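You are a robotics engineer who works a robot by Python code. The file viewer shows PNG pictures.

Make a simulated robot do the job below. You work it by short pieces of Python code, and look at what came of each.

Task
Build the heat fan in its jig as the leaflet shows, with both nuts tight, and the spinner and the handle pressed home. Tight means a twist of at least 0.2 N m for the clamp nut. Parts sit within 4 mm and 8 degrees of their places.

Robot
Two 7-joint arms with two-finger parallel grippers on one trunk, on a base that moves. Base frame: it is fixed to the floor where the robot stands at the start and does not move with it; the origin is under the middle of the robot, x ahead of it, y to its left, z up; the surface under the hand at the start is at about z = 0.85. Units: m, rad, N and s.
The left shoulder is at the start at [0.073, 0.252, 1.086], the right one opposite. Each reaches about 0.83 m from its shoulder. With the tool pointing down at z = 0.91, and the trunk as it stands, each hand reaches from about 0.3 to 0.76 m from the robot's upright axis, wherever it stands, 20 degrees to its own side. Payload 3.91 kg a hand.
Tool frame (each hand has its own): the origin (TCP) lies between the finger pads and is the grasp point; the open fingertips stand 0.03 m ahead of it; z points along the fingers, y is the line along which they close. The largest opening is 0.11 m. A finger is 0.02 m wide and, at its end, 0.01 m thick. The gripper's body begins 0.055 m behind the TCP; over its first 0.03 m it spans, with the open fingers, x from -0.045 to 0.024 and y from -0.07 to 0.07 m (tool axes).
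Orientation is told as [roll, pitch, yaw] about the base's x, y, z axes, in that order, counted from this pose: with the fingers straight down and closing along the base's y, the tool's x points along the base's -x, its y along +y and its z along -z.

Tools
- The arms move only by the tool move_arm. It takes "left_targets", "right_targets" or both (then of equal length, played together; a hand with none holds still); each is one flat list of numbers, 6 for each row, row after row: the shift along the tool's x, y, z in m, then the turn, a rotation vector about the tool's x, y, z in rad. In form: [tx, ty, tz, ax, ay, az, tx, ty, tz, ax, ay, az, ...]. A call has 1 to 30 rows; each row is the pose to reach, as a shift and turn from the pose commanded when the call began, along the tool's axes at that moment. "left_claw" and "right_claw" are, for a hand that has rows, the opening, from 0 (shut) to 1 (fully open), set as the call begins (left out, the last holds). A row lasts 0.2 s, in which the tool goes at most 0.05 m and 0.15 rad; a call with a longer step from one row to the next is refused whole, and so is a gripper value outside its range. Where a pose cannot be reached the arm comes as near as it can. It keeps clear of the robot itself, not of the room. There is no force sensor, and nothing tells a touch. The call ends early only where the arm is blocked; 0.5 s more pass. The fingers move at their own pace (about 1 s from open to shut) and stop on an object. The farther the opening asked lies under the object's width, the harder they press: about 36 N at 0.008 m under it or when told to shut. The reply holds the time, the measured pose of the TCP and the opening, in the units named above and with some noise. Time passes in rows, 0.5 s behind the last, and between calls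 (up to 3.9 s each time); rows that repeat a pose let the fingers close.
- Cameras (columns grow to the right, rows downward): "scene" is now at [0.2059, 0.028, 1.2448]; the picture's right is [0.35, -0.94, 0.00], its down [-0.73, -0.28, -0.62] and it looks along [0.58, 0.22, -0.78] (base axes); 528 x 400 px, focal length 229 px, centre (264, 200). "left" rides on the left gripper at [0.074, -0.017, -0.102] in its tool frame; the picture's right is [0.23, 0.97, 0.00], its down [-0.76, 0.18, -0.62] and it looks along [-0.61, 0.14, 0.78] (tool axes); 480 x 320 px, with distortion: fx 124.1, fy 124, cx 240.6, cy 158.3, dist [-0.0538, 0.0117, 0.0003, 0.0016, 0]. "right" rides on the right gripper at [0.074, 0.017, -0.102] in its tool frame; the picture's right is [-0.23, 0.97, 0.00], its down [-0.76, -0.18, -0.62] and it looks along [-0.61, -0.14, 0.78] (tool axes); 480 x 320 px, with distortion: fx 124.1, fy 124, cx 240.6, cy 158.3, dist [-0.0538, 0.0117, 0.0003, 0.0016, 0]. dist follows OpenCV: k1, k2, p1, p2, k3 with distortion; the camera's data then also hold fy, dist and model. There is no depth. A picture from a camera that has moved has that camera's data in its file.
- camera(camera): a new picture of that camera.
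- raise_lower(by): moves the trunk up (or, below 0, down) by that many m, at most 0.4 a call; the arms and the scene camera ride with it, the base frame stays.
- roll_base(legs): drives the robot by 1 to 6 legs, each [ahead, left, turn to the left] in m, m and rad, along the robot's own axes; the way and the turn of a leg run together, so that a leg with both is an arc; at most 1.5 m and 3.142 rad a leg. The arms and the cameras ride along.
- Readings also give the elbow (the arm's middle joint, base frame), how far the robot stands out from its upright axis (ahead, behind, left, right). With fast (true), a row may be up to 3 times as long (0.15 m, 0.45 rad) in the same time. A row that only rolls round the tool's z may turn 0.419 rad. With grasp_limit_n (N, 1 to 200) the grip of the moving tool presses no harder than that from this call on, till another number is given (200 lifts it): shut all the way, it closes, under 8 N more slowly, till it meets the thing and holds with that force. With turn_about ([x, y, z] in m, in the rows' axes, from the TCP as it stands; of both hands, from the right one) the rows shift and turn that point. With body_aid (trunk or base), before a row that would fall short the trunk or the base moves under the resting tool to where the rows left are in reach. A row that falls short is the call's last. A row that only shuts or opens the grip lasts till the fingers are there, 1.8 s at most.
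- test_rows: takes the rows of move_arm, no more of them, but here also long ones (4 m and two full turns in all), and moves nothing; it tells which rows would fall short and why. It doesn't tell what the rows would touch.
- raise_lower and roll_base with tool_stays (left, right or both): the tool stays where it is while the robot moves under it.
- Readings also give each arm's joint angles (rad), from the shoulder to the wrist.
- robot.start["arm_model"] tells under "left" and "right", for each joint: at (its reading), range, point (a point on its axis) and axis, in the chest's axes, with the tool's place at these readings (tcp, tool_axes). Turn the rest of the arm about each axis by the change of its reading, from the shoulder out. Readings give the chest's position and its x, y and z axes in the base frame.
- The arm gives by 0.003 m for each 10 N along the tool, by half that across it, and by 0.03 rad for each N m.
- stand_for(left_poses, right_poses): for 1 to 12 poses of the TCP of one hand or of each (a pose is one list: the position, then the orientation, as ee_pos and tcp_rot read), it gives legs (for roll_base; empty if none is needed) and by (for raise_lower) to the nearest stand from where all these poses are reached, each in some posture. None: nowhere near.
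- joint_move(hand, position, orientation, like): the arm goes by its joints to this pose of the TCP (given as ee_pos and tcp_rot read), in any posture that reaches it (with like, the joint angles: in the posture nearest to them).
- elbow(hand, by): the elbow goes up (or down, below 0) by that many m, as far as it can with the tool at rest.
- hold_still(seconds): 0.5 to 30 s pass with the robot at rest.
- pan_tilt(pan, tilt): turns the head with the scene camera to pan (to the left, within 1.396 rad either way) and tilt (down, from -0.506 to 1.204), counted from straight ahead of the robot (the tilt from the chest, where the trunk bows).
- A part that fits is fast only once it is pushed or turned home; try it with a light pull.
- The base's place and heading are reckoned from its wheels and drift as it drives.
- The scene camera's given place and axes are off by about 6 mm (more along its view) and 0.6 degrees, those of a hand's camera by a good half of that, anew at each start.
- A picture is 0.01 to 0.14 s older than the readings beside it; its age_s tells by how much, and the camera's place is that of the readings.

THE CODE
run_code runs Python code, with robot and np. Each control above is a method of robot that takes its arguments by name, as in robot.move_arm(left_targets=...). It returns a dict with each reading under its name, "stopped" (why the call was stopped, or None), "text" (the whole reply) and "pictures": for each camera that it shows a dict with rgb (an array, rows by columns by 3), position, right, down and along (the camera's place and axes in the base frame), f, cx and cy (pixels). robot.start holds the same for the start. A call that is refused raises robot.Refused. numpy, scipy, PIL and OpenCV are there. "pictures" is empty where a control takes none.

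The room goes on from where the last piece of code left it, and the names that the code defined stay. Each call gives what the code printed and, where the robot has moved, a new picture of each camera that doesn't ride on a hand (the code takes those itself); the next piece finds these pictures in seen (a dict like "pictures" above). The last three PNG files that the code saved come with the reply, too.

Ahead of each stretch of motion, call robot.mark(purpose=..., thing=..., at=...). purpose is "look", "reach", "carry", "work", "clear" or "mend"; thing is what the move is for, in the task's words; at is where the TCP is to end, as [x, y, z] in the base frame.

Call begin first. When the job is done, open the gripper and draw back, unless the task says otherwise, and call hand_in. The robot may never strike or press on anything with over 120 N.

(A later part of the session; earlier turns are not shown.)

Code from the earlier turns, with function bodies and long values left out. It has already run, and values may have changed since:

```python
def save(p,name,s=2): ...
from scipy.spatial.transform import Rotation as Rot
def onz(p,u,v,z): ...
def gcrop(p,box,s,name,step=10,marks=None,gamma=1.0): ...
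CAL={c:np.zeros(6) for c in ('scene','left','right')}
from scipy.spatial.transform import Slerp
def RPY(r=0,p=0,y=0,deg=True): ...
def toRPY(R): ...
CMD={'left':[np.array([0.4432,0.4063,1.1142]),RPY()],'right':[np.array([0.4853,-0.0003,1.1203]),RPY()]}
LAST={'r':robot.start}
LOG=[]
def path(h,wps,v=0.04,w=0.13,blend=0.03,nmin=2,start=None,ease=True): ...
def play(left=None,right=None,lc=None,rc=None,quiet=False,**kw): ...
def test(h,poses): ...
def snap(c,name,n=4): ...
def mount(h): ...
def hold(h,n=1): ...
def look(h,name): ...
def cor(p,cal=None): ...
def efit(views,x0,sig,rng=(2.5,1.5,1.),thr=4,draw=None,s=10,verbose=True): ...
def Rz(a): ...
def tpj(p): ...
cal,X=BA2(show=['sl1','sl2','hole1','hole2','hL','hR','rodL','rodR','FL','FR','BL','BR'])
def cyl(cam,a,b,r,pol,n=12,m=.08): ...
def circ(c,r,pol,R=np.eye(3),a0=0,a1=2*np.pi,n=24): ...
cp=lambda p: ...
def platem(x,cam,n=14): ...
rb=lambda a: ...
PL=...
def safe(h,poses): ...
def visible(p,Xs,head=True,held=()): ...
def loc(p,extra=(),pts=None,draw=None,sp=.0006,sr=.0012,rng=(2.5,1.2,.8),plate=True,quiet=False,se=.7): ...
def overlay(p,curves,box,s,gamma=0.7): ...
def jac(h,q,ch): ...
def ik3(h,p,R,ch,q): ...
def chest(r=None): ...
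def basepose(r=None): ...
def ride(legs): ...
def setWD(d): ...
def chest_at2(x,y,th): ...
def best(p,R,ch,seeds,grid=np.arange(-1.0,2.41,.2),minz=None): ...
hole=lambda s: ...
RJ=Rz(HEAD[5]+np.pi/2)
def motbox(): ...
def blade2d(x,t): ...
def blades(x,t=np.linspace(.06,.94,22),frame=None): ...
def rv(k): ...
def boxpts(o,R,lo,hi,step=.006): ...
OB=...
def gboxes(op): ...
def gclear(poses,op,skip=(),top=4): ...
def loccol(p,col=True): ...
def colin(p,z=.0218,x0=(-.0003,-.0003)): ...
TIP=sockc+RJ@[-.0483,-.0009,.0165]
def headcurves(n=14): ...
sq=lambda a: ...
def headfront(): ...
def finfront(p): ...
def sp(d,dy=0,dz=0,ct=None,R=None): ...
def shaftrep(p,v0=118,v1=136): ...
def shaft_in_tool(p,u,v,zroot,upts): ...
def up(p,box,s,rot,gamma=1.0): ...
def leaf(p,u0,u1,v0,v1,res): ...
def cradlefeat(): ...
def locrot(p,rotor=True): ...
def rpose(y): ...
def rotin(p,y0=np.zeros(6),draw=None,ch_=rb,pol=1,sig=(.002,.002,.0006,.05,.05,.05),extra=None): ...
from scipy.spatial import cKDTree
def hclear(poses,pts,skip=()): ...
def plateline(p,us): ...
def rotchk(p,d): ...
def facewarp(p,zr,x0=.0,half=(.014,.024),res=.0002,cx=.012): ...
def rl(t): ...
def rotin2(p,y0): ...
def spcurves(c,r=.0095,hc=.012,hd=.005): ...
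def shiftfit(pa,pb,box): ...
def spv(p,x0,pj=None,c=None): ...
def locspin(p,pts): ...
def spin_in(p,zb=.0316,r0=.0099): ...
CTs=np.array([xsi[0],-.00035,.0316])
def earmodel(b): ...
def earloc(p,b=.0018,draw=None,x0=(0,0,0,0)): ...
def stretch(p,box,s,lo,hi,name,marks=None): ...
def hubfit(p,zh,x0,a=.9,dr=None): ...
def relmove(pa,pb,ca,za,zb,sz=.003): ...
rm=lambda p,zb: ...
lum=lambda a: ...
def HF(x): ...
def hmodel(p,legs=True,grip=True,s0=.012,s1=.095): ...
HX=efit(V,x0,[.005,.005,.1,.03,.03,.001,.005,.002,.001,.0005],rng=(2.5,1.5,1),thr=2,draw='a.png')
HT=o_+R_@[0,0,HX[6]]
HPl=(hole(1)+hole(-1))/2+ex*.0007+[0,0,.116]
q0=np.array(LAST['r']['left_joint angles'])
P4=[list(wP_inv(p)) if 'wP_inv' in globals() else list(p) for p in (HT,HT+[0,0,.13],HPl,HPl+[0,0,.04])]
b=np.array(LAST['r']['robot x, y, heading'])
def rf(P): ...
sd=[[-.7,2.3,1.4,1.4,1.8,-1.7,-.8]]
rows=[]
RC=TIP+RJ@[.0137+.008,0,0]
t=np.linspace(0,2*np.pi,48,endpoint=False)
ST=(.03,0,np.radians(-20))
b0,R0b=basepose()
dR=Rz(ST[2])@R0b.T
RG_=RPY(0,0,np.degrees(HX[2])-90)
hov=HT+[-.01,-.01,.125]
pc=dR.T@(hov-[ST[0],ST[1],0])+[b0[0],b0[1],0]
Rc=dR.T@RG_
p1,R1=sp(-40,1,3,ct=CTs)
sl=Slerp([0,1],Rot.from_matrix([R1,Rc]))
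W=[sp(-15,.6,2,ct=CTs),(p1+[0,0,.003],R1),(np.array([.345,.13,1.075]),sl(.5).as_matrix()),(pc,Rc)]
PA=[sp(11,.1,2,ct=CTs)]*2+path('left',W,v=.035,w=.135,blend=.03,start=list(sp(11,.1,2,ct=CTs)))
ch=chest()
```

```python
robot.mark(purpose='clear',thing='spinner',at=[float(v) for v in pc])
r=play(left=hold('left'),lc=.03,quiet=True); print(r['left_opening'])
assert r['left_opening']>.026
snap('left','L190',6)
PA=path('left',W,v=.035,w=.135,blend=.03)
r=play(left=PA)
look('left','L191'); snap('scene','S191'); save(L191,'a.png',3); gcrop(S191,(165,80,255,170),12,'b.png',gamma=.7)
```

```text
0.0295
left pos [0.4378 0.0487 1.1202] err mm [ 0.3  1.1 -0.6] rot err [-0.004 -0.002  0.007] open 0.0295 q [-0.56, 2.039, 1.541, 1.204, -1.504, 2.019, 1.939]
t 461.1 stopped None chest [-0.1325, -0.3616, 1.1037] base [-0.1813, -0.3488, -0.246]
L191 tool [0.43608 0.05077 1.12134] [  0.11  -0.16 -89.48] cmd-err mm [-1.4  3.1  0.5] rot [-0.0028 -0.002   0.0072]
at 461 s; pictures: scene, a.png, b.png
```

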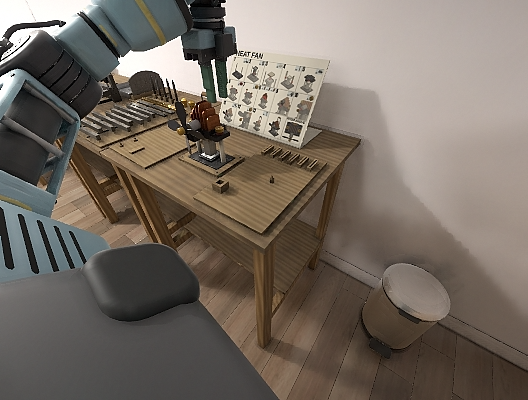

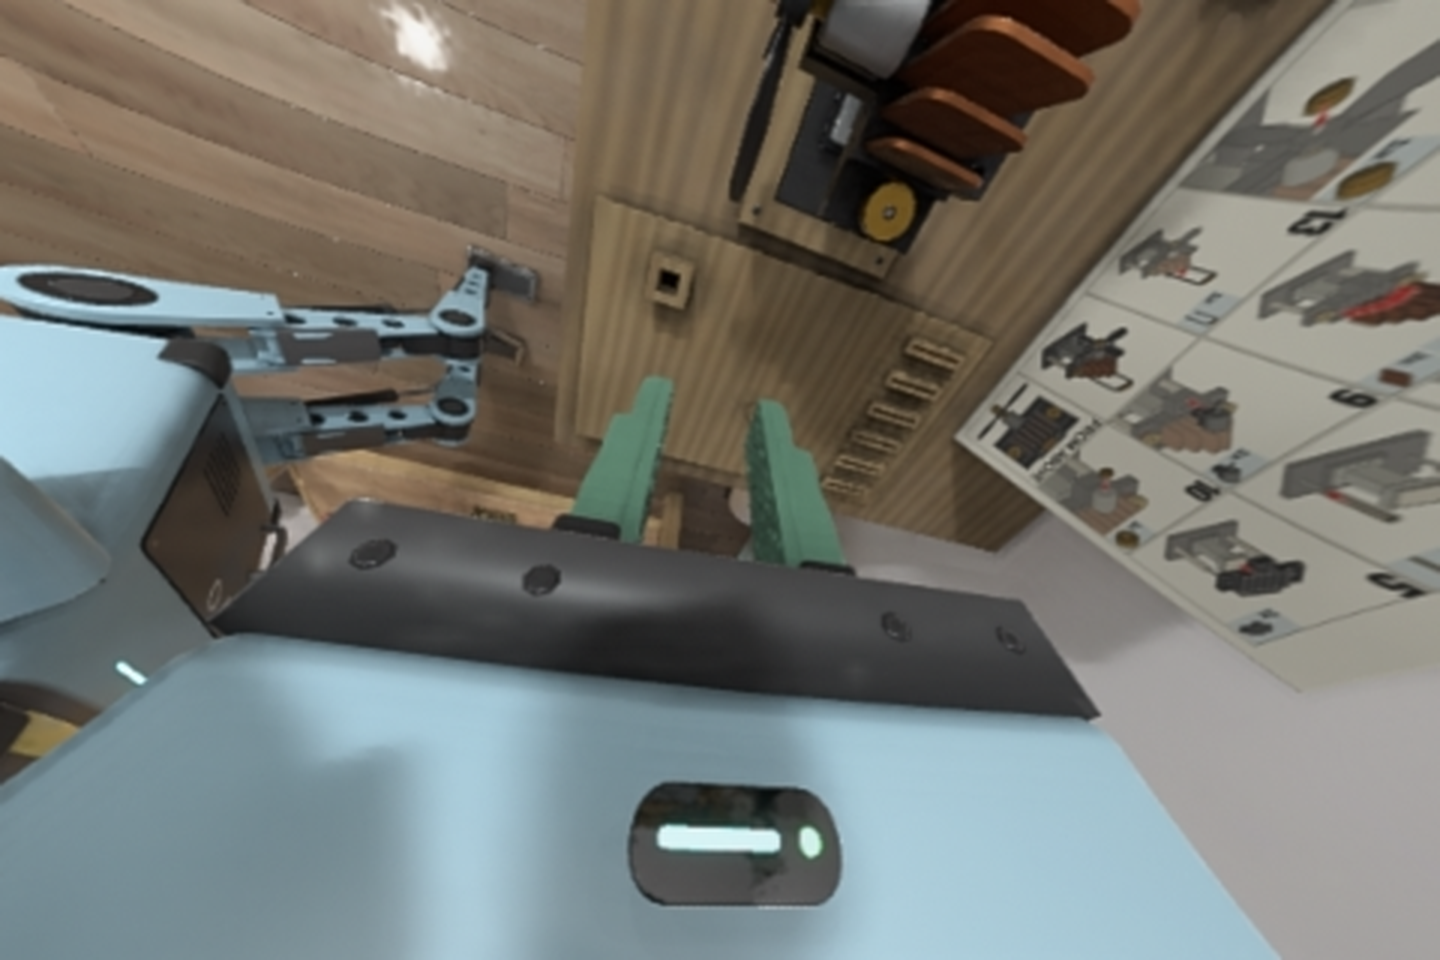

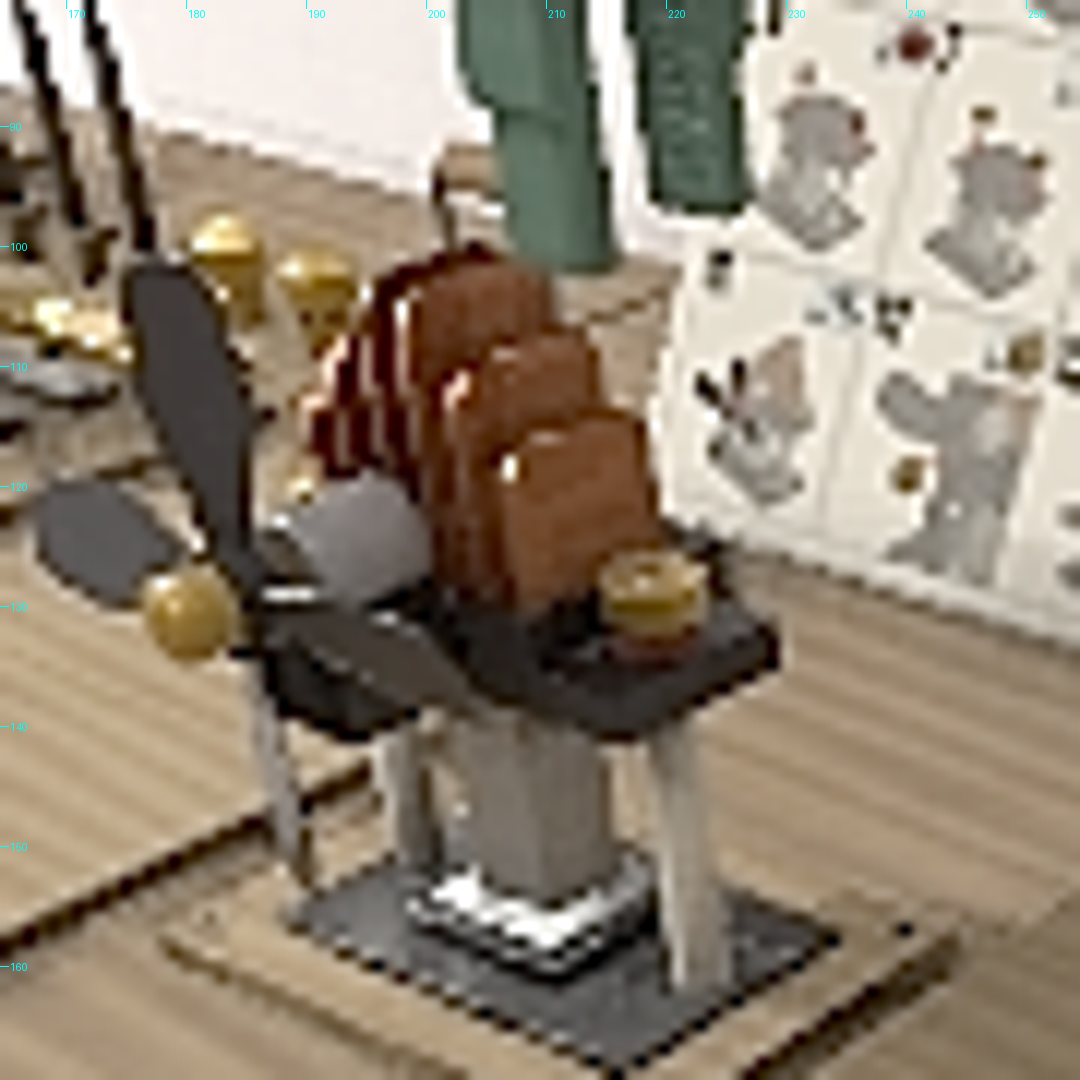

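```python
q=np.array(LAST['r']['left_joint angles']); pts=jac('left',q,chest())[3]; print(np.round(pts,3))
b0,R0b=basepose(); th0=np.arctan2(R0b[1,0],R0b[0,0]); dth=ST[2]-th0
d=np.array([ST[0]-b0[0],ST[1]-b0[1],0]); al=Rz(-(th0+dth/2))@d/np.sinc(dth/2/np.pi); leg=[float(al[0]),float(al[1]),float(dth)]; print(leg)
Q=np.vstack([OB['rotor'],OB['fins']]); tr=cKDTree(Q); poses=[]
for s in np.linspace(0,1,21):
    bs=b0+Rz(th0+dth*s/2)@al*s*np.sinc(dth*s/2/np.pi); Rs=Rz(dth*s); f=lambda P:(np.array(P)-b0)@Rs.T+bs
    A_=f(np.vstack([np.linspace(pts[1],pts[3],10),np.linspace(pts[3],pts[5],10)])); poses.append((f(CMD['left'][0]),Rs@CMD['left'][1]))
    print(round(tr.query(A_)[0].min(),3),end=' ')
print(); gclear(poses,.03); print(poses[-1][0],A_[9],A_[-1])
ch=chest_at2(.03,0,-20)
for nm,p in (('pick',HT),('lift',HT+[-.02,-.03,.11]),('place',HPl),('over',HPl+[0,0,.04])):
    for g in (.8,1.0,1.2,1.4,1.6):
        qq=q.copy(); qq[2]=g; q1,ok,pp=ik3('left',p,RG_,ch,qq); print(nm,ok,np.round(q1,2),np.round(pp[3],2))
```

```text
[[-0.071 -0.187  1.094]
 [-0.054 -0.119  1.094]
 [ 0.007 -0.042  1.115]
 [ 0.168  0.118  1.175]
 [ 0.261  0.115  1.22 ]
 [ 0.436  0.049  1.311]
 [ 0.437  0.049  1.256]]
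[0.09992750251096562, 0.39280712613373153, -0.1030658503988659]
0.234 0.224 0.214 0.205 0.197 0.189 0.183 0.178 0.173 0.17 0.169 0.169 0.17 0.172 0.176 0.181 0.18 0.179 0.178 0.178 0.178 
[(('rotor', 'f-'), np.float64(41.0), 5), (('fins', 'f-'), np.float64(46.8), 10), (('fins', 'f+'), np.float64(47.6), 8), (('rotor', 'f+'), np.float64(67.9), 3)]
[0.68534 0.32804 1.12083] [0.42458 0.42552 1.17505] [0.6844  0.32951 1.3112 ]
pick True [-0.27  1.99  0.8   1.38 -1.28  1.57  1.94] [0.41 0.45 1.18]
pick True [-0.4   1.95  1.    1.38 -1.36  1.64  1.95] [0.41 0.46 1.16]
pick True [-0.53  1.93  1.2   1.38 -1.42  1.7   1.97] [0.41 0.46 1.14]
pick True [-0.68  1.91  1.4   1.38 -1.48  1.75  1.97] [0.42 0.46 1.13]
pick True [-0.82  1.91  1.6   1.38 -1.54  1.81  1.97] [0.42 0.46 1.11]
lift True [-0.08  2.11  0.8   1.34 -1.17  1.76  1.98] [0.4  0.43 1.23]
lift True [-0.2   2.07  1.    1.34 -1.25  1.84  2.01] [0.41 0.44 1.21]
lift True [-0.32  2.04  1.2   1.34 -1.33  1.9   2.03] [0.42 0.44 1.19]
lift True [-0.45  2.02  1.4   1.34 -1.41  1.97  2.05] [0.42 0.44 1.17]
lift True [-0.59  2.02  1.6   1.34 -1.48  2.03  2.06] [0.43 0.44 1.16]
place True [ 0.06  2.14  0.8   1.92 -1.02  1.61  2.53] [0.38 0.43 1.25]
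place True [-0.09  2.08  1.    1.92 -1.08  1.7   2.58] [0.4  0.44 1.22]
place True [-0.24  2.04  1.2   1.92 -1.13  1.77  2.62] [0.41 0.44 1.2 ]
place True [-0.4   2.02  1.4   1.92 -1.17  1.85  2.65] [0.42 0.44 1.18]
place True [-0.56  2.02  1.6   1.92 -1.21  1.92  2.68] [0.43 0.44 1.16]
over True [ 0.12  2.19  0.8   1.84 -0.95  1.67  2.49] [0.37 0.42 1.27]
over True [-0.02  2.13  1.    1.84 -1.02  1.76  2.55] [0.39 0.43 1.24]
over True [-0.17  2.09  1.2   1.84 -1.07  1.84  2.6 ] [0.4  0.43 1.22]
over True [-0.32  2.07  1.4   1.84 -1.12  1.91  2.64] [0.42 0.43 1.2 ]
over True [-0.48  2.06  1.6   1.84 -1.16  1.98  2.67] [0.43 0.43 1.18]
at 461 s; pictures: none, as the robot has not moved
```

```python
robot.mark(purpose='reach',thing='handle',at=[float(v) for v in HT])
r=ride([leg]); print(r['text'])
look('left','L192'); snap('scene','S192'); save(L192,'a.png',3); save(S192,'b.png',3)
```

```text
left pos [0.6871 0.317  1.1196] err mm [ 7.2  4.1 -1.2] rot err [-0.005 -0.004  0.012] open 0.0295 q [-0.562, 2.037, 1.543, 1.206, -1.504, 2.018, 1.941]
right pos [ 0.4732 -0.3227  1.0412] err mm [7.6 2.5 1.3] rot err [ 0.     0.002 -0.001] open 0.1101 q [2.347, 0.531, -1.511, 1.597, -1.347, 1.749, -2.66]
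t 464.9 stopped None chest [0.0763, -0.031, 1.104] base [0.0219, -0.0139, -0.355]
[]
time_s: 464.9
left_ee_pos: [0.6864, 0.3143, 1.1196]
left_tcp_rot: [0.005, -0.005, -1.666]
left_opening: 0.0295
left_joint angles: [-0.562, 2.037, 1.543, 1.206, -1.504, 2.018, 1.941]
left_elbow: [0.4241, 0.4119, 1.1741]
right_ee_pos: [0.4725, -0.3254, 1.0412]
right_tcp_rot: [0.001, 0.002, 0.255]
right_opening: 0.1101
right_joint angles: [2.347, 0.531, -1.511, 1.597, -1.347, 1.749, -2.66]
right_elbow: [0.2284, -0.5069, 1.1676]
trunk travel left (down, up): [-0.358, 0.157]
robot x, y, heading: [0.0219, -0.0139, -0.355]
stands out: [0.581, 0.304, 0.629, 0.461]
chest position: [0.0763, -0.031, 1.104]
chest axes: [[0.8102, -0.2998, -0.5036], [0.3467, 0.938, -0.0007], [0.4726, -0.174, 0.8639]]
head pan, tilt: [0.799, 0.719]
L192 tool [0.68731 0.31771 1.12032] [  0.19  -0.2  -95.6 ] cmd-err mm [ 7.4  4.8 -0.5] rot [-0.0038 -0.003   0.0093]
at 465 s; pictures: scene, a.png, b.png
```

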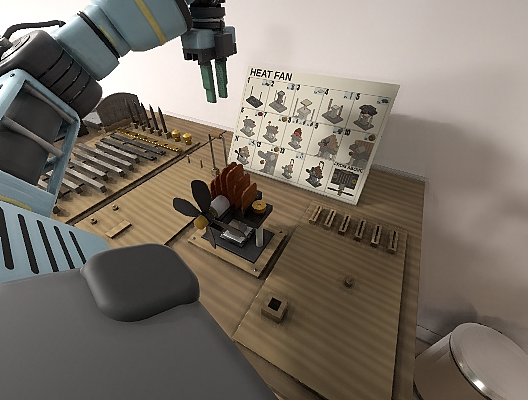

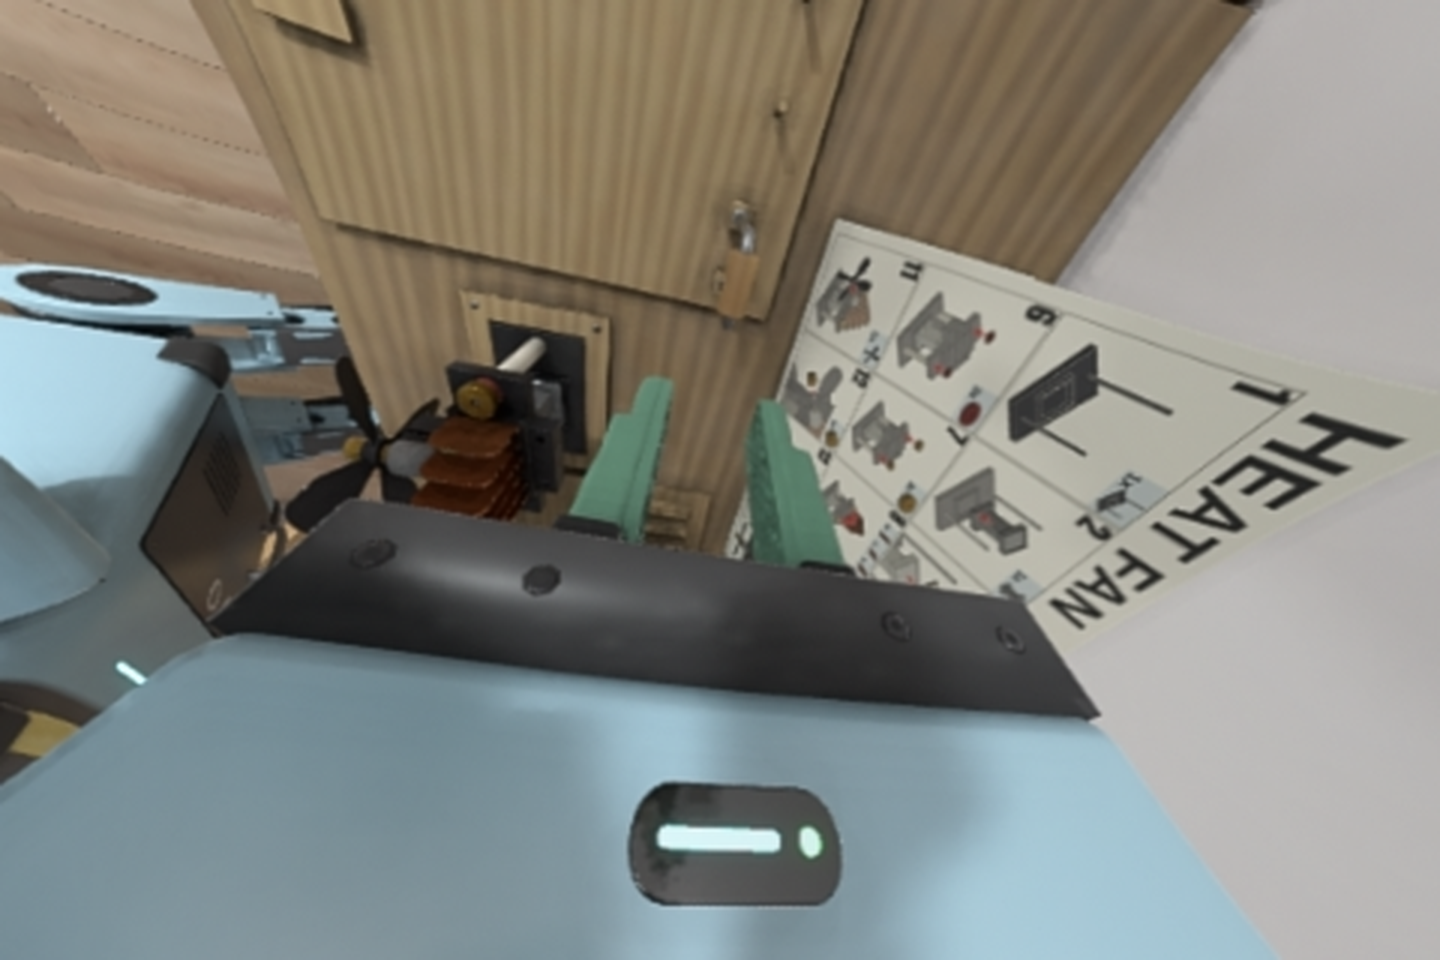

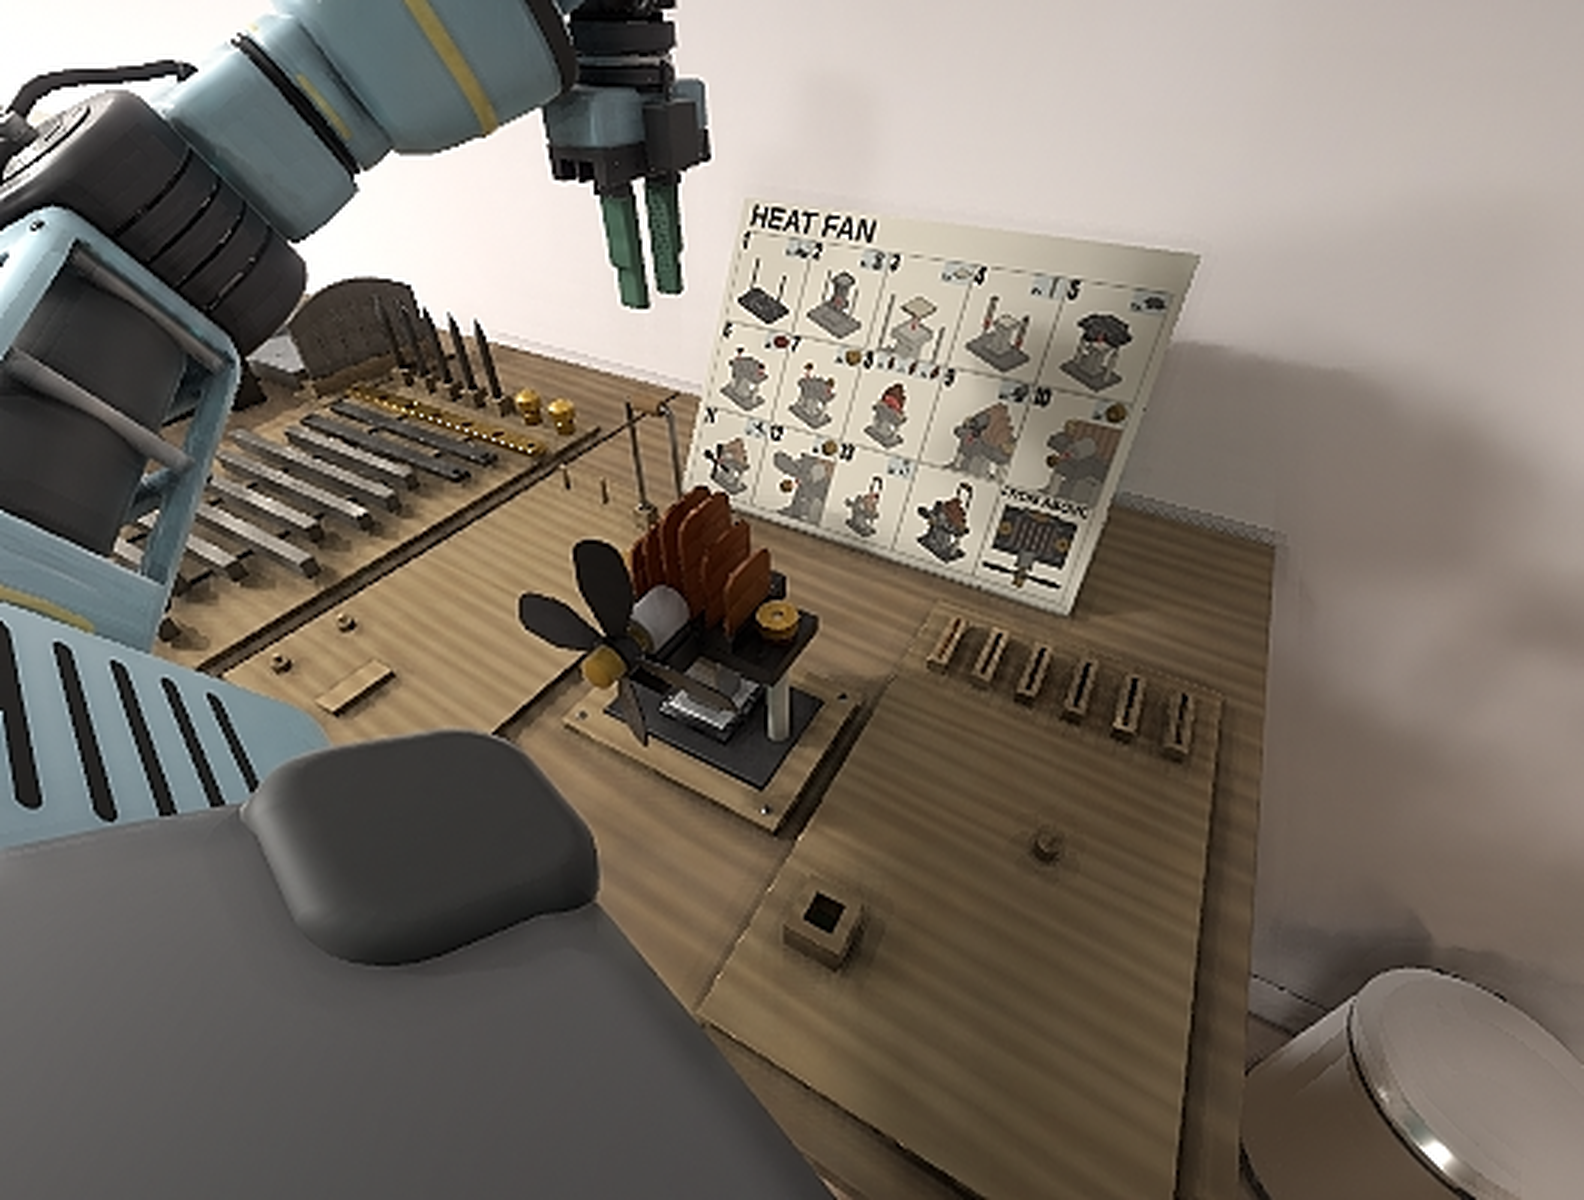

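```python
CMD['left'][0]=CMD['left'][0]+[.0078,.0024,0]; CMD['left'][1]=Rz(.0035)@CMD['left'][1]
CMD['right'][0]=CMD['right'][0]+[.0076,.0025,0]
print({k:np.round(v,4) for k,v in X.items()})
def hcurves(x):
    o_,R_=HF(x); return [np.array([o_+R_@[0,s*.024,z] for z in np.linspace(0,.105,15)]) for s in (-1,1)]+[np.array([o_+R_@[0,y,x[6]] for y in np.linspace(-.016,.016,7)])]
cv=hcurves(HX)+[platem(PL,cp(L192),12)[:,:3],np.array([v for v in X.values()]),np.vstack([circ(hole(s),.0035,0,n=10)[:,:3] for s in (-1,1)])]
overlay(L192,cv,(105,50,275,175),9).save('a.png'); overlay(S192,cv,(165,120,315,290),8).save('b.png')
```

```text
{'FL': array([0.4663, 0.2673, 0.8611]), 'FR': array([0.4536, 0.1058, 0.8606]), 'BR': array([0.5642, 0.0966, 0.8621]), 'BL': array([0.5777, 0.2584, 0.8604]), 'rodL': array([0.5203, 0.2378, 0.9772]), 'rodR': array([0.5114, 0.1259, 0.9776]), 'nut1': array([0.4007, 0.3655, 0.8745]), 'nut2': array([0.5945, 0.3339, 0.8744]), 'collar': array([0.4929, 0.0392, 0.8676]), 'hub': array([ 0.501 , -0.0645,  0.8829]), 'sl1': array([0.7166, 0.4817, 0.9454]), 'sl2': array([0.7116, 0.4273, 0.9452]), 'hole1': array([0.5447, 0.4649, 0.8749]), 'hole2': array([0.655 , 0.4473, 0.875 ]), 'red1': array([0.4053, 0.5149, 0.8725]), 'red2': array([0.4602, 0.5096, 0.8715]), 'tipshaft': array([0.351 , 0.0452, 0.9012]), 'c1': array([0.4631, 0.429 , 0.9412]), 'c2': array([0.4523, 0.4772, 0.9404]), 'c3': array([0.4992, 0.4865, 0.9417]), 'c4': array([0.5097, 0.4393, 0.9428]), 'm1': array([0.3926, 0.4168, 0.8725]), 'm2': array([0.3965, 0.4569, 0.8728]), 'm3': array([0.4367, 0.4528, 0.8734]), 'm4': array([0.4326, 0.4124, 0.8728]), 'hR': array([0.6905, 0.3147, 0.8828]), 'hL': array([0.6953, 0.363 , 0.8836]), 'hh1': array([0.5818, 0.4978, 0.8819]), 'hh2': array([0.6291, 0.4901, 0.882 ]),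 'sock': array([0.5924, 0.4088, 0.8845]), 'bo1': array([0.5745, 0.3925, 0.8846]), 'bo2': array([0.6047, 0.387 , 0.8839]), 's6a': array([0.6308, 0.4261, 0.8856]), 's6b': array([0.6391, 0.4764, 0.8856]), 's5a': array([0.6167, 0.4282, 0.8856]), 's5b': array([0.6247, 0.4778, 0.8856]), 'ear3': array([0.6726, 0.4731, 0.875 ]), 'ear4': array([0.6626, 0.4164, 0.875 ]), 'lug2': array([0.6427, 0.5002, 0.8768]), 'root': array([0.4521, 0.1866, 0.9891]), 'trayFL': array([0.3303, 0.0863, 0.86  ]), 'trayFR': array([ 0.3164, -0.1412,  0.86  ])}
at 465 s; pictures: a.png, b.png
```

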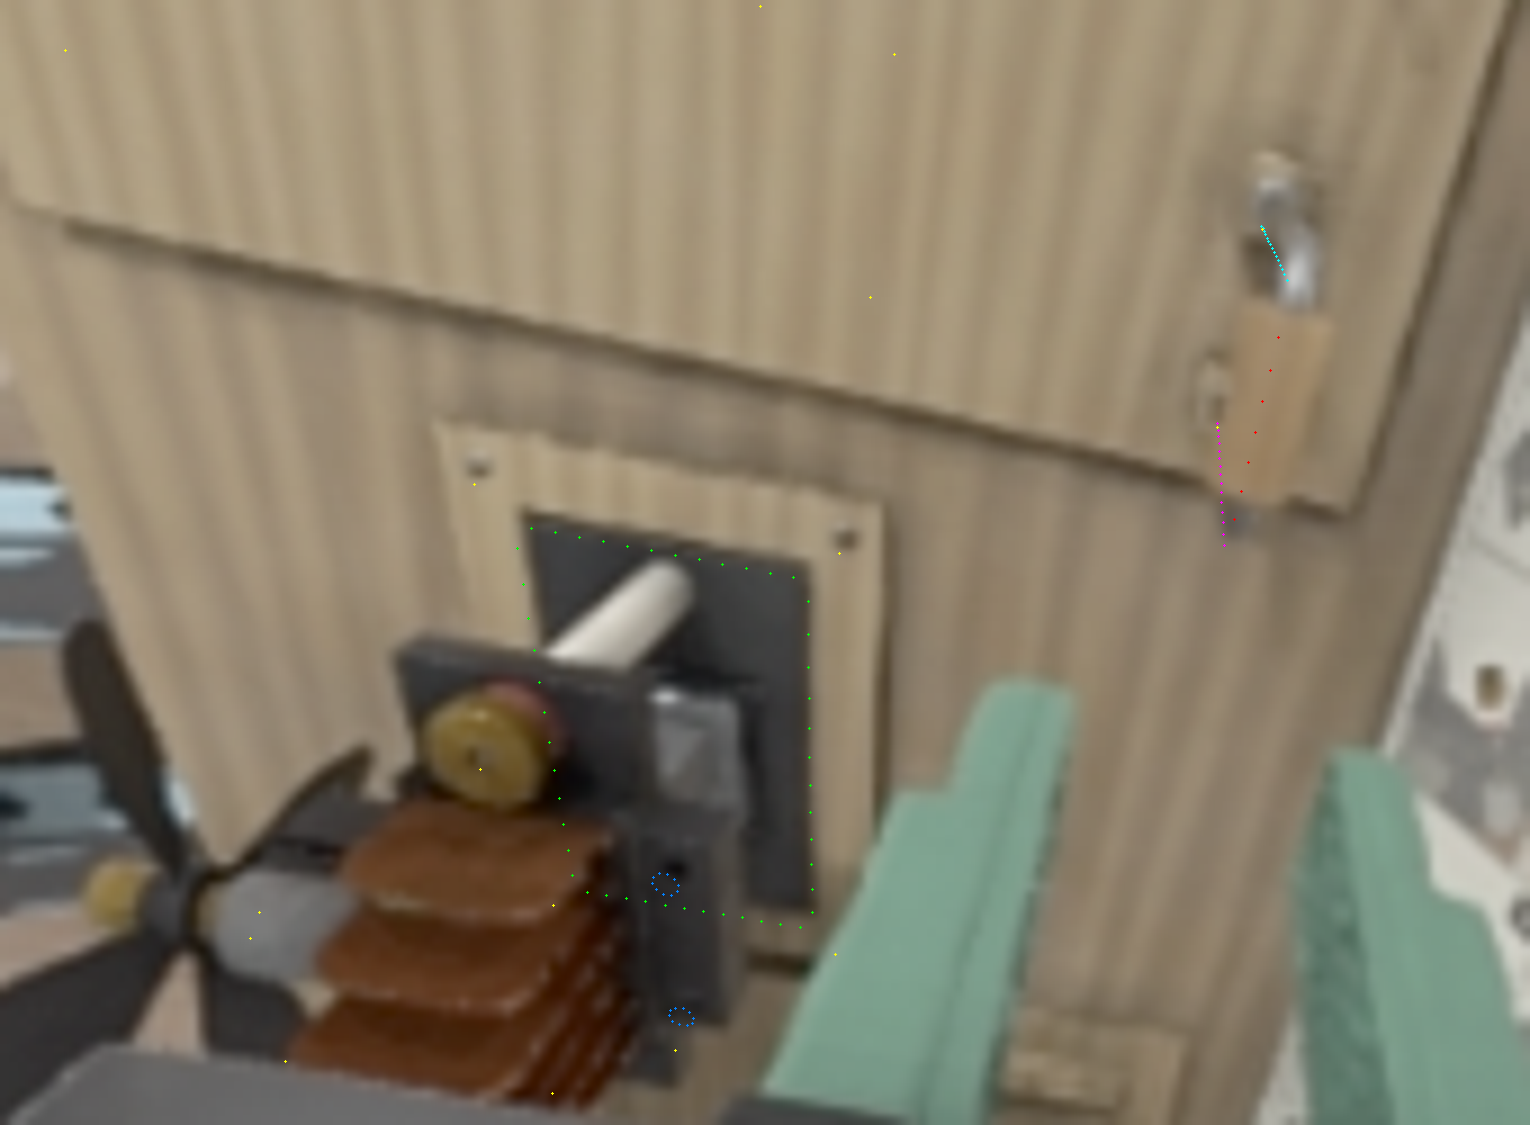

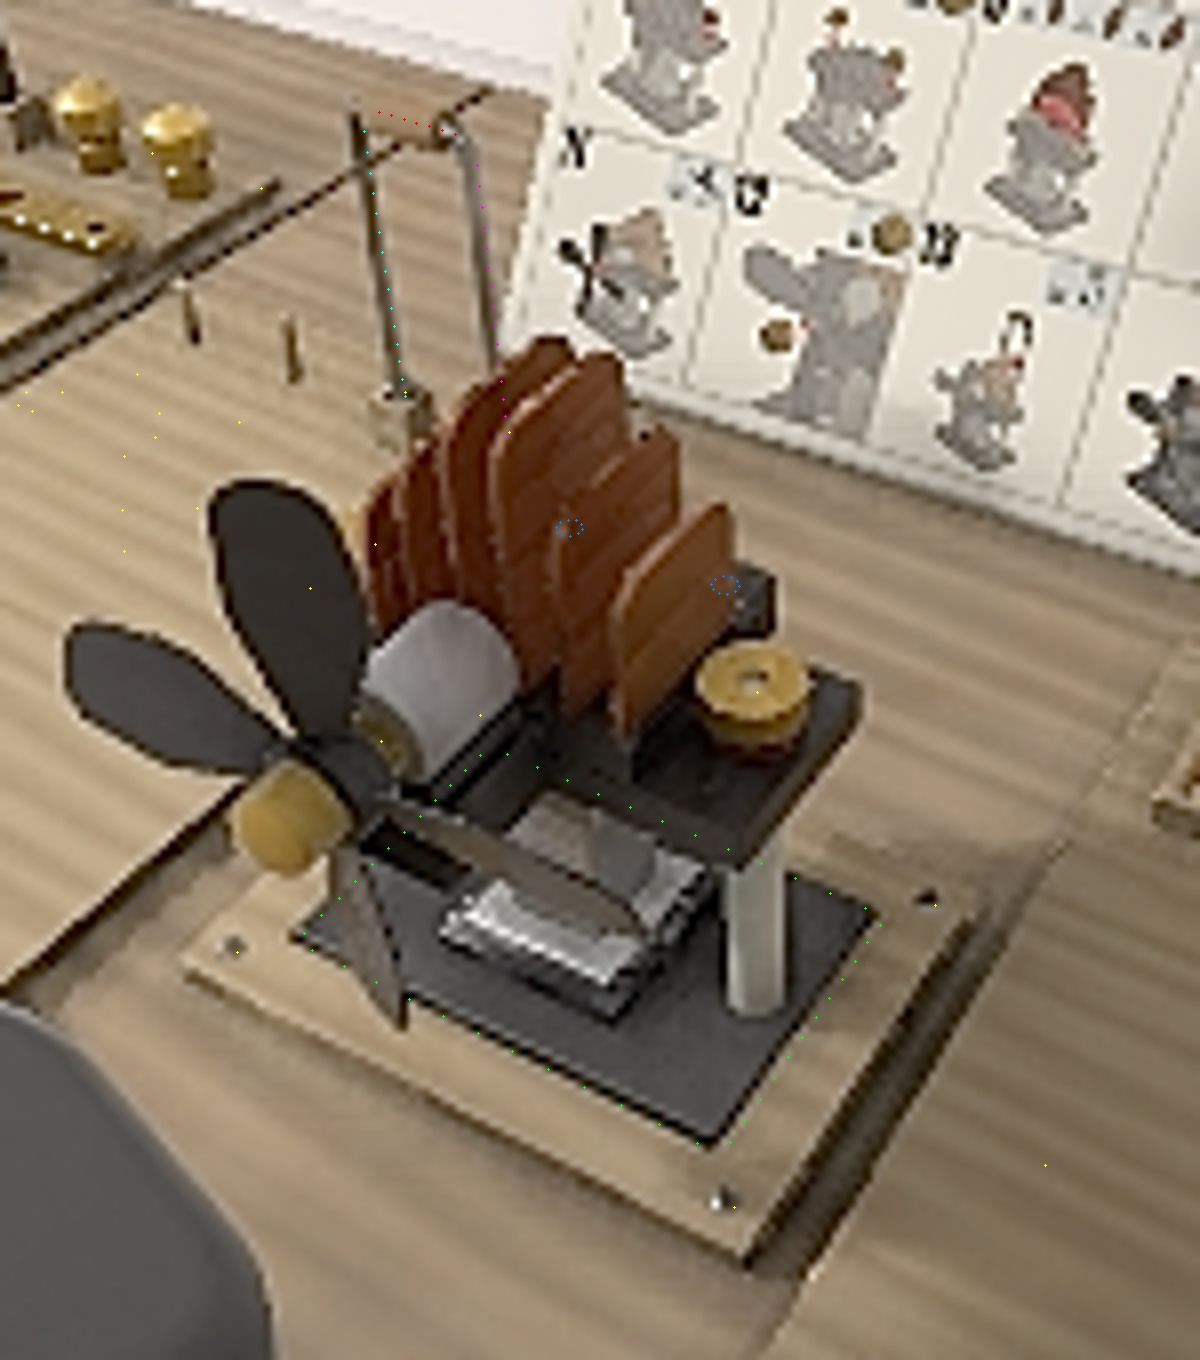

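```python
for p,pts in ((L192,{'FL':(105+478/9-.5,50+465/9-.5),'BL':(105+846/9-.5,50+538/9-.5),'hL':(105+1272/9-.5,50+197/9-.5)}),(S192,{'FL':(165+234/8-.5,120+945/8-.5),'FR':(165+722/8-.5,120+1198/8-.5),'BR':(165+927/8-.5,120+898/8-.5)})):
    M=platem(PL,cp(p),24); M=M[visible(p,M[:,:3])]
    loc(p,[(rb,M)],pts=pts,plate=False,sp=.005,sr=.003,rng=(3,1.5,1))
```

```text
L192 shift [-1.2 -6.6  0. ] [ 0.0006  0.0011 -0.0027] n [54] med px 0.18 [[-0.2, 0.0], [-0.1, -0.3], [0.0, 0.4]]
  true tool [0.68581 0.31114 1.12027] [  0.13  -0.17 -95.76] minus cmd [ 5.9 -1.8 -0.6]
S192 shift [-1.2 -3.7  0.8] [0.0004 0.0005 0.001 ] n [55] med px 0.18 [[-0.2, 0.2], [0.4, 0.2], [0.0, 0.3]]
at 465 s; pictures: none, as the robot has not moved
```

```python
setWD(np.array([-.0015,-.0045,0])); print(CMD['left'][0])
ER3=Rot.from_rotvec([-.0035,-.003,.005]).as_matrix()
Rg=ER3.T@RG_
PA=path('left',[(HT+[0,0,.06],Rg),(HT+[0,0,.0005],Rg)],v=.03,blend=.02)
r=play(left=safe('left',PA),lc=.042)
look('left','L193'); snap('scene','S193'); gcrop(L193,(185,75,295,195),10,'a.png',gamma=.7); gcrop(S193,(185,100,255,190),12,'b.png',gamma=.7)
```

```text
[0.68617 0.31085 1.12083]
left pos [0.6936 0.3387 0.997 ] err mm [-0.9 -0.8  0.7] rot err [-0.009 -0.007  0.009] open 0.0417 q [-0.571, 1.909, 1.22, 1.323, -1.443, 1.695, 1.899]
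t 466.4 stopped None chest [0.0764, -0.0305, 1.1009] base [0.0217, -0.0141, -0.355]
L193 tool [0.69349 0.34113 0.99926] [  0.21  -0.31 -95.54] cmd-err mm [-1.   1.7  2.9] rot [-0.0092 -0.006   0.0075]
at 466 s; pictures: scene, a.png, b.png
```

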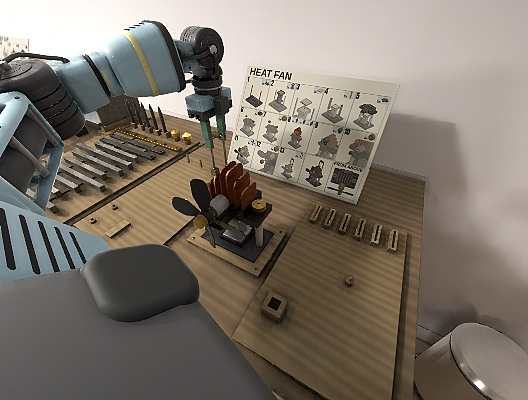

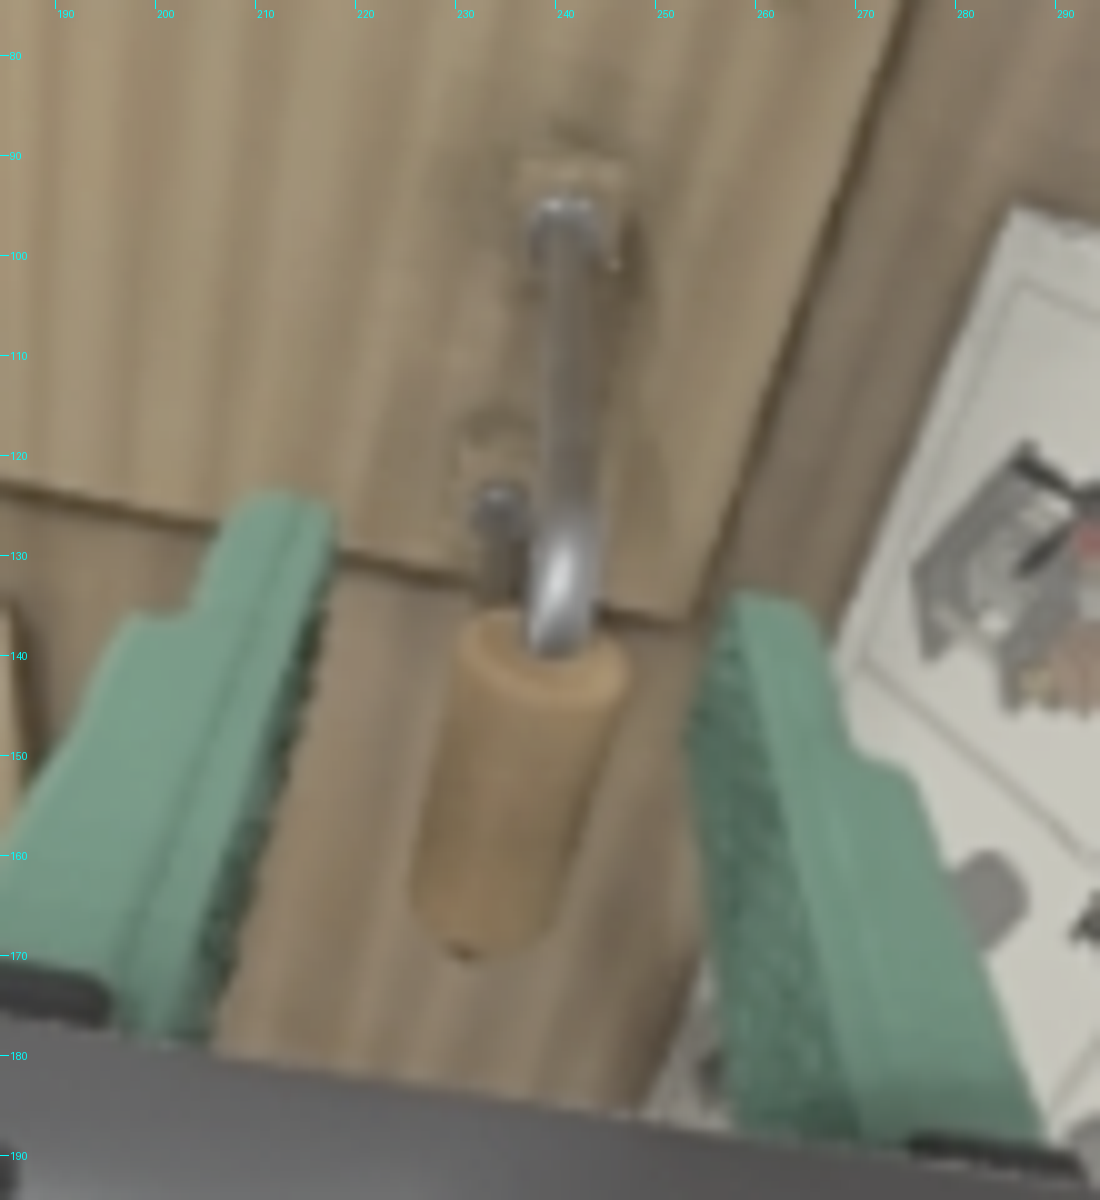

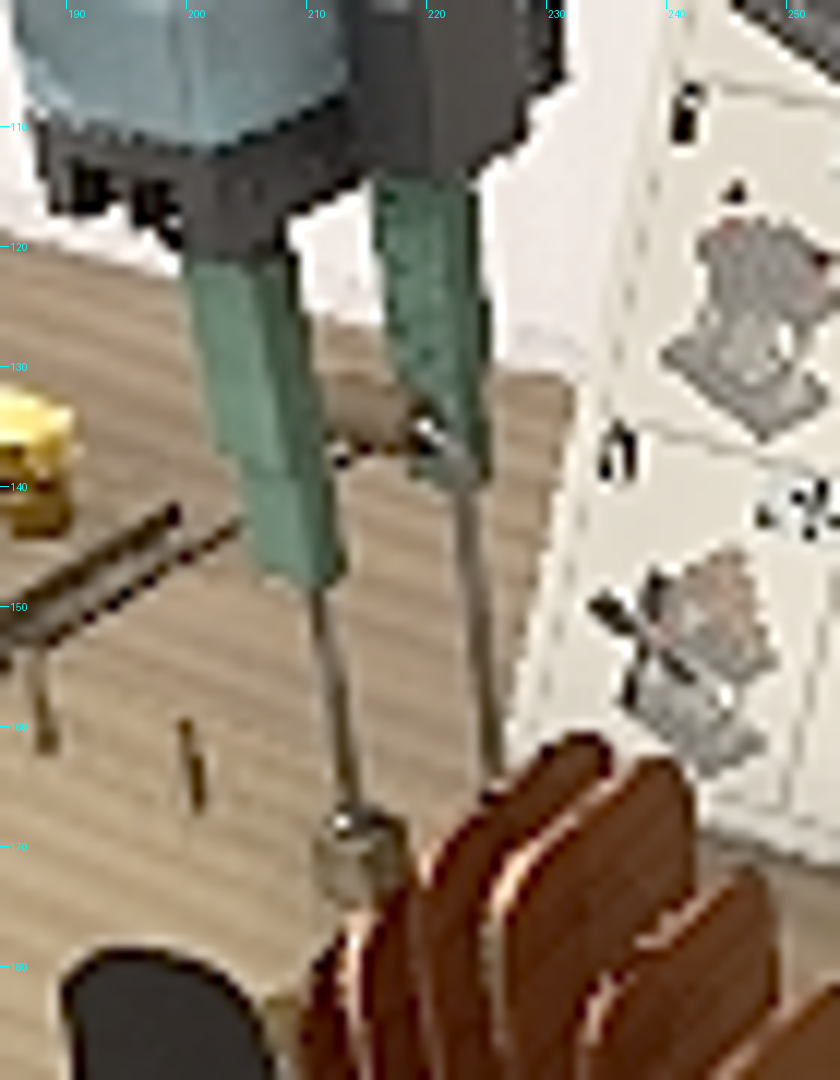

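```python
t_,M_=mount('left'); CAMT=t_+M_@CAL['left'][:3]; print(CAMT)
def HTf(x): return np.array(x[:3]),Rot.from_rotvec(x[3:6]).as_matrix()
bl=lambda a:(a[...,2]-a[...,0])*2   # steel is bluer than wood
def hin(p,x0,sig,draw=None,grip=True,gch=None,legch=bl,lp=-1,colch=bl,cp_=-1,z1=.095):
    def leg(x):
        o_,R_=HTf(x); return cyl(CAMT,o_+R_@[.024,0,.012],o_+R_@[.024,0,z1],x[6],lp,n=16)
    def col(x):
        o_,R_=HTf(x); return np.vstack([circ(o_+R_@[.024,0,x[9]+.001],x[7],cp_,R_,a0=-2,a1=2,n=16),circ(o_+R_@[-.024,0,x[9]+.001],x[7],cp_,R_,a0=-2.1,a1=.7,n=10)])
    def gr(x):
        o_,R_=HTf(x); return cyl(CAMT,o_+R_@[-.014,0,0],o_+R_@[.014,0,0],x[8],-1,n=12)
    def bar(x):
        o_,R_=HTf(x); return circ(o_+R_@[x[10],0,0],x[8],-1,R_@np.array([[0,0,1],[1,0,0],[0,1,0]]),a0=1.0,a1=3.2,n=10)
    V=[(p,legch,leg,tpj(p)),(p,colch,col,tpj(p))]+([(p,gch or (lambda a:(a[...,0]-a[...,2])*2),gr,tpj(p))] if grip else [])
    x=efit(V,x0,sig,rng=(2,1.2,1),thr=2,draw=draw)
    o_,R_=HTf(x); print('bar',np.round(o_*1e3,2),'near collar',np.round((o_+R_@[.024,0,x[9]])*1e3,2),'far collar',np.round((o_+R_@[-.024,0,x[9]])*1e3,2)); return x
x0=[0,0,.002,0,0,0,.0027,.0055,.0075,.113,.016]; sg=[.003,.003,.002,.03,.005,.03,.0005,.001,.001,.0005,.001]
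H0=hin(L193,x0,sg,'a.png')
```

```text
[ 0.06804 -0.01179 -0.09461]
fit [ 0.00046 -0.00081  0.00023 -0.00002 -0.01017  0.00007  0.00272  0.00568  0.00666  0.11263  0.016  ] sd [0.0007  0.00015 0.00115 0.00155 0.00629 0.00486 0.00008 0.00014 0.00012 0.00057 0.001  ] n [26, 26, 19] rms px 0.40
bar [ 0.46 -0.81  0.23] near collar [ 23.31  -0.81 113.09] far collar [-24.69  -0.81 112.61]
at 466 s; pictures: a.png
```

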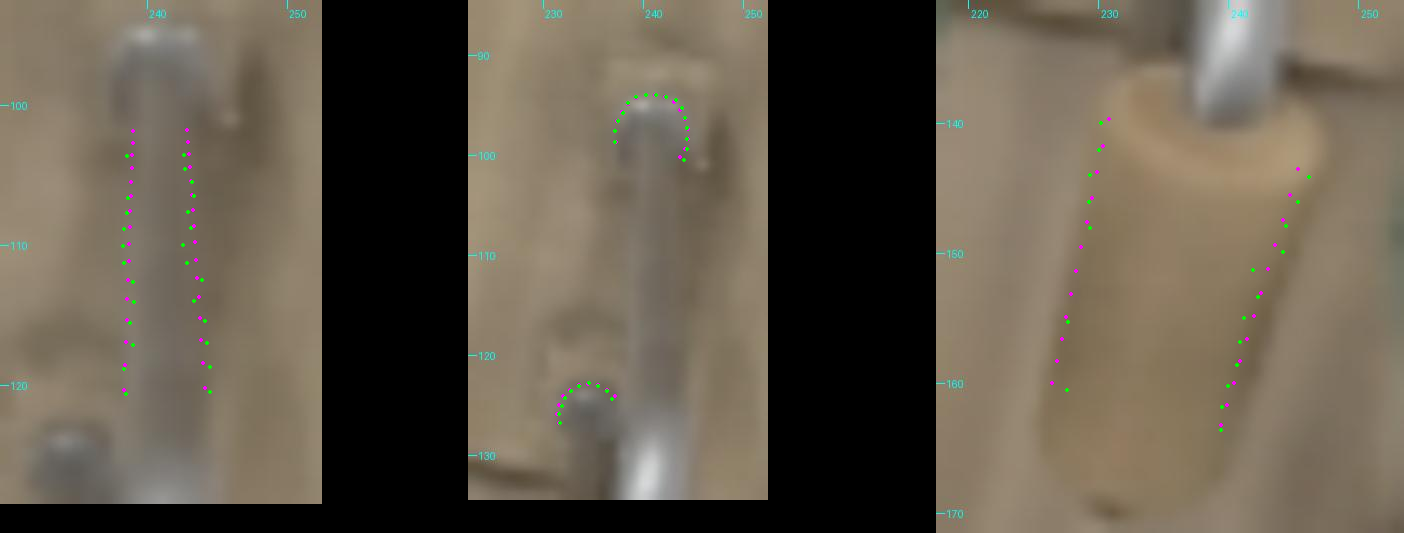

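```python
r=play(left=hold('left'),lc=0,grasp_limit_n=45,quiet=True); print(r['left_opening'])
snap('left','L194',8); H1=hin(L194,H0,sg,grip=False)
assert .009<r['left_opening']<.018
robot.mark(purpose='carry',thing='handle',at=[float(v) for v in HPl])
p0=CMD['left'][0].copy()
r=play(left=path('left',[(p0+[0,0,.04],None)],v=.009))
look('left','L195'); snap('scene','S195',8); gcrop(L195,(205,75,275,180),12,'a.png',gamma=.7); gcrop(S195,(185,90,255,190),12,'b.png',gamma=.7)
H2=hin(L195,H1,sg,grip=False)
```

```text
0.0147
fit [-0.00006 -0.0006   0.00042 -0.00287 -0.00945 -0.0086   0.00279  0.00583  0.00666  0.11264  0.016  ] sd [0.00062 0.00028 0.00118 0.00238 0.00491 0.00614 0.00008 0.00016 0.001   0.00049 0.001  ] n [31, 26] rms px 0.42
bar [-0.06 -0.6   0.42] near collar [ 22.88  -0.48 113.28] far collar [-25.12  -0.07 112.82]
left pos [0.6921 0.3389 1.0356] err mm [-2.4 -0.6 -0.7] rot err [-0.002 -0.005  0.005] open 0.0147 q [-0.497, 1.944, 1.222, 1.279, -1.431, 1.777, 1.888]
t 468.9 stopped None chest [0.0764, -0.0306, 1.1009] base [0.0217, -0.0142, -0.355]
L195 tool [0.69368 0.33986 1.03627] [  0.09   0.05 -95.58] cmd-err mm [-0.8  0.4 -0.1] rot [-0.0028 -0.0046  0.0067]
fit [-0.00073 -0.00009  0.00275 -0.00276 -0.00786 -0.00119  0.00274  0.00613  0.00666  0.11276  0.016  ] sd [0.00064 0.00028 0.00129 0.00236 0.00504 0.00589 0.00007 0.00016 0.001   0.0005  0.001  ] n [31, 26] rms px 0.24
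bar [-0.73 -0.09  2.75] near collar [ 22.38   0.2  115.69] far collar [-25.62   0.25 115.31]
at 469 s; pictures: scene, a.png, b.png
```

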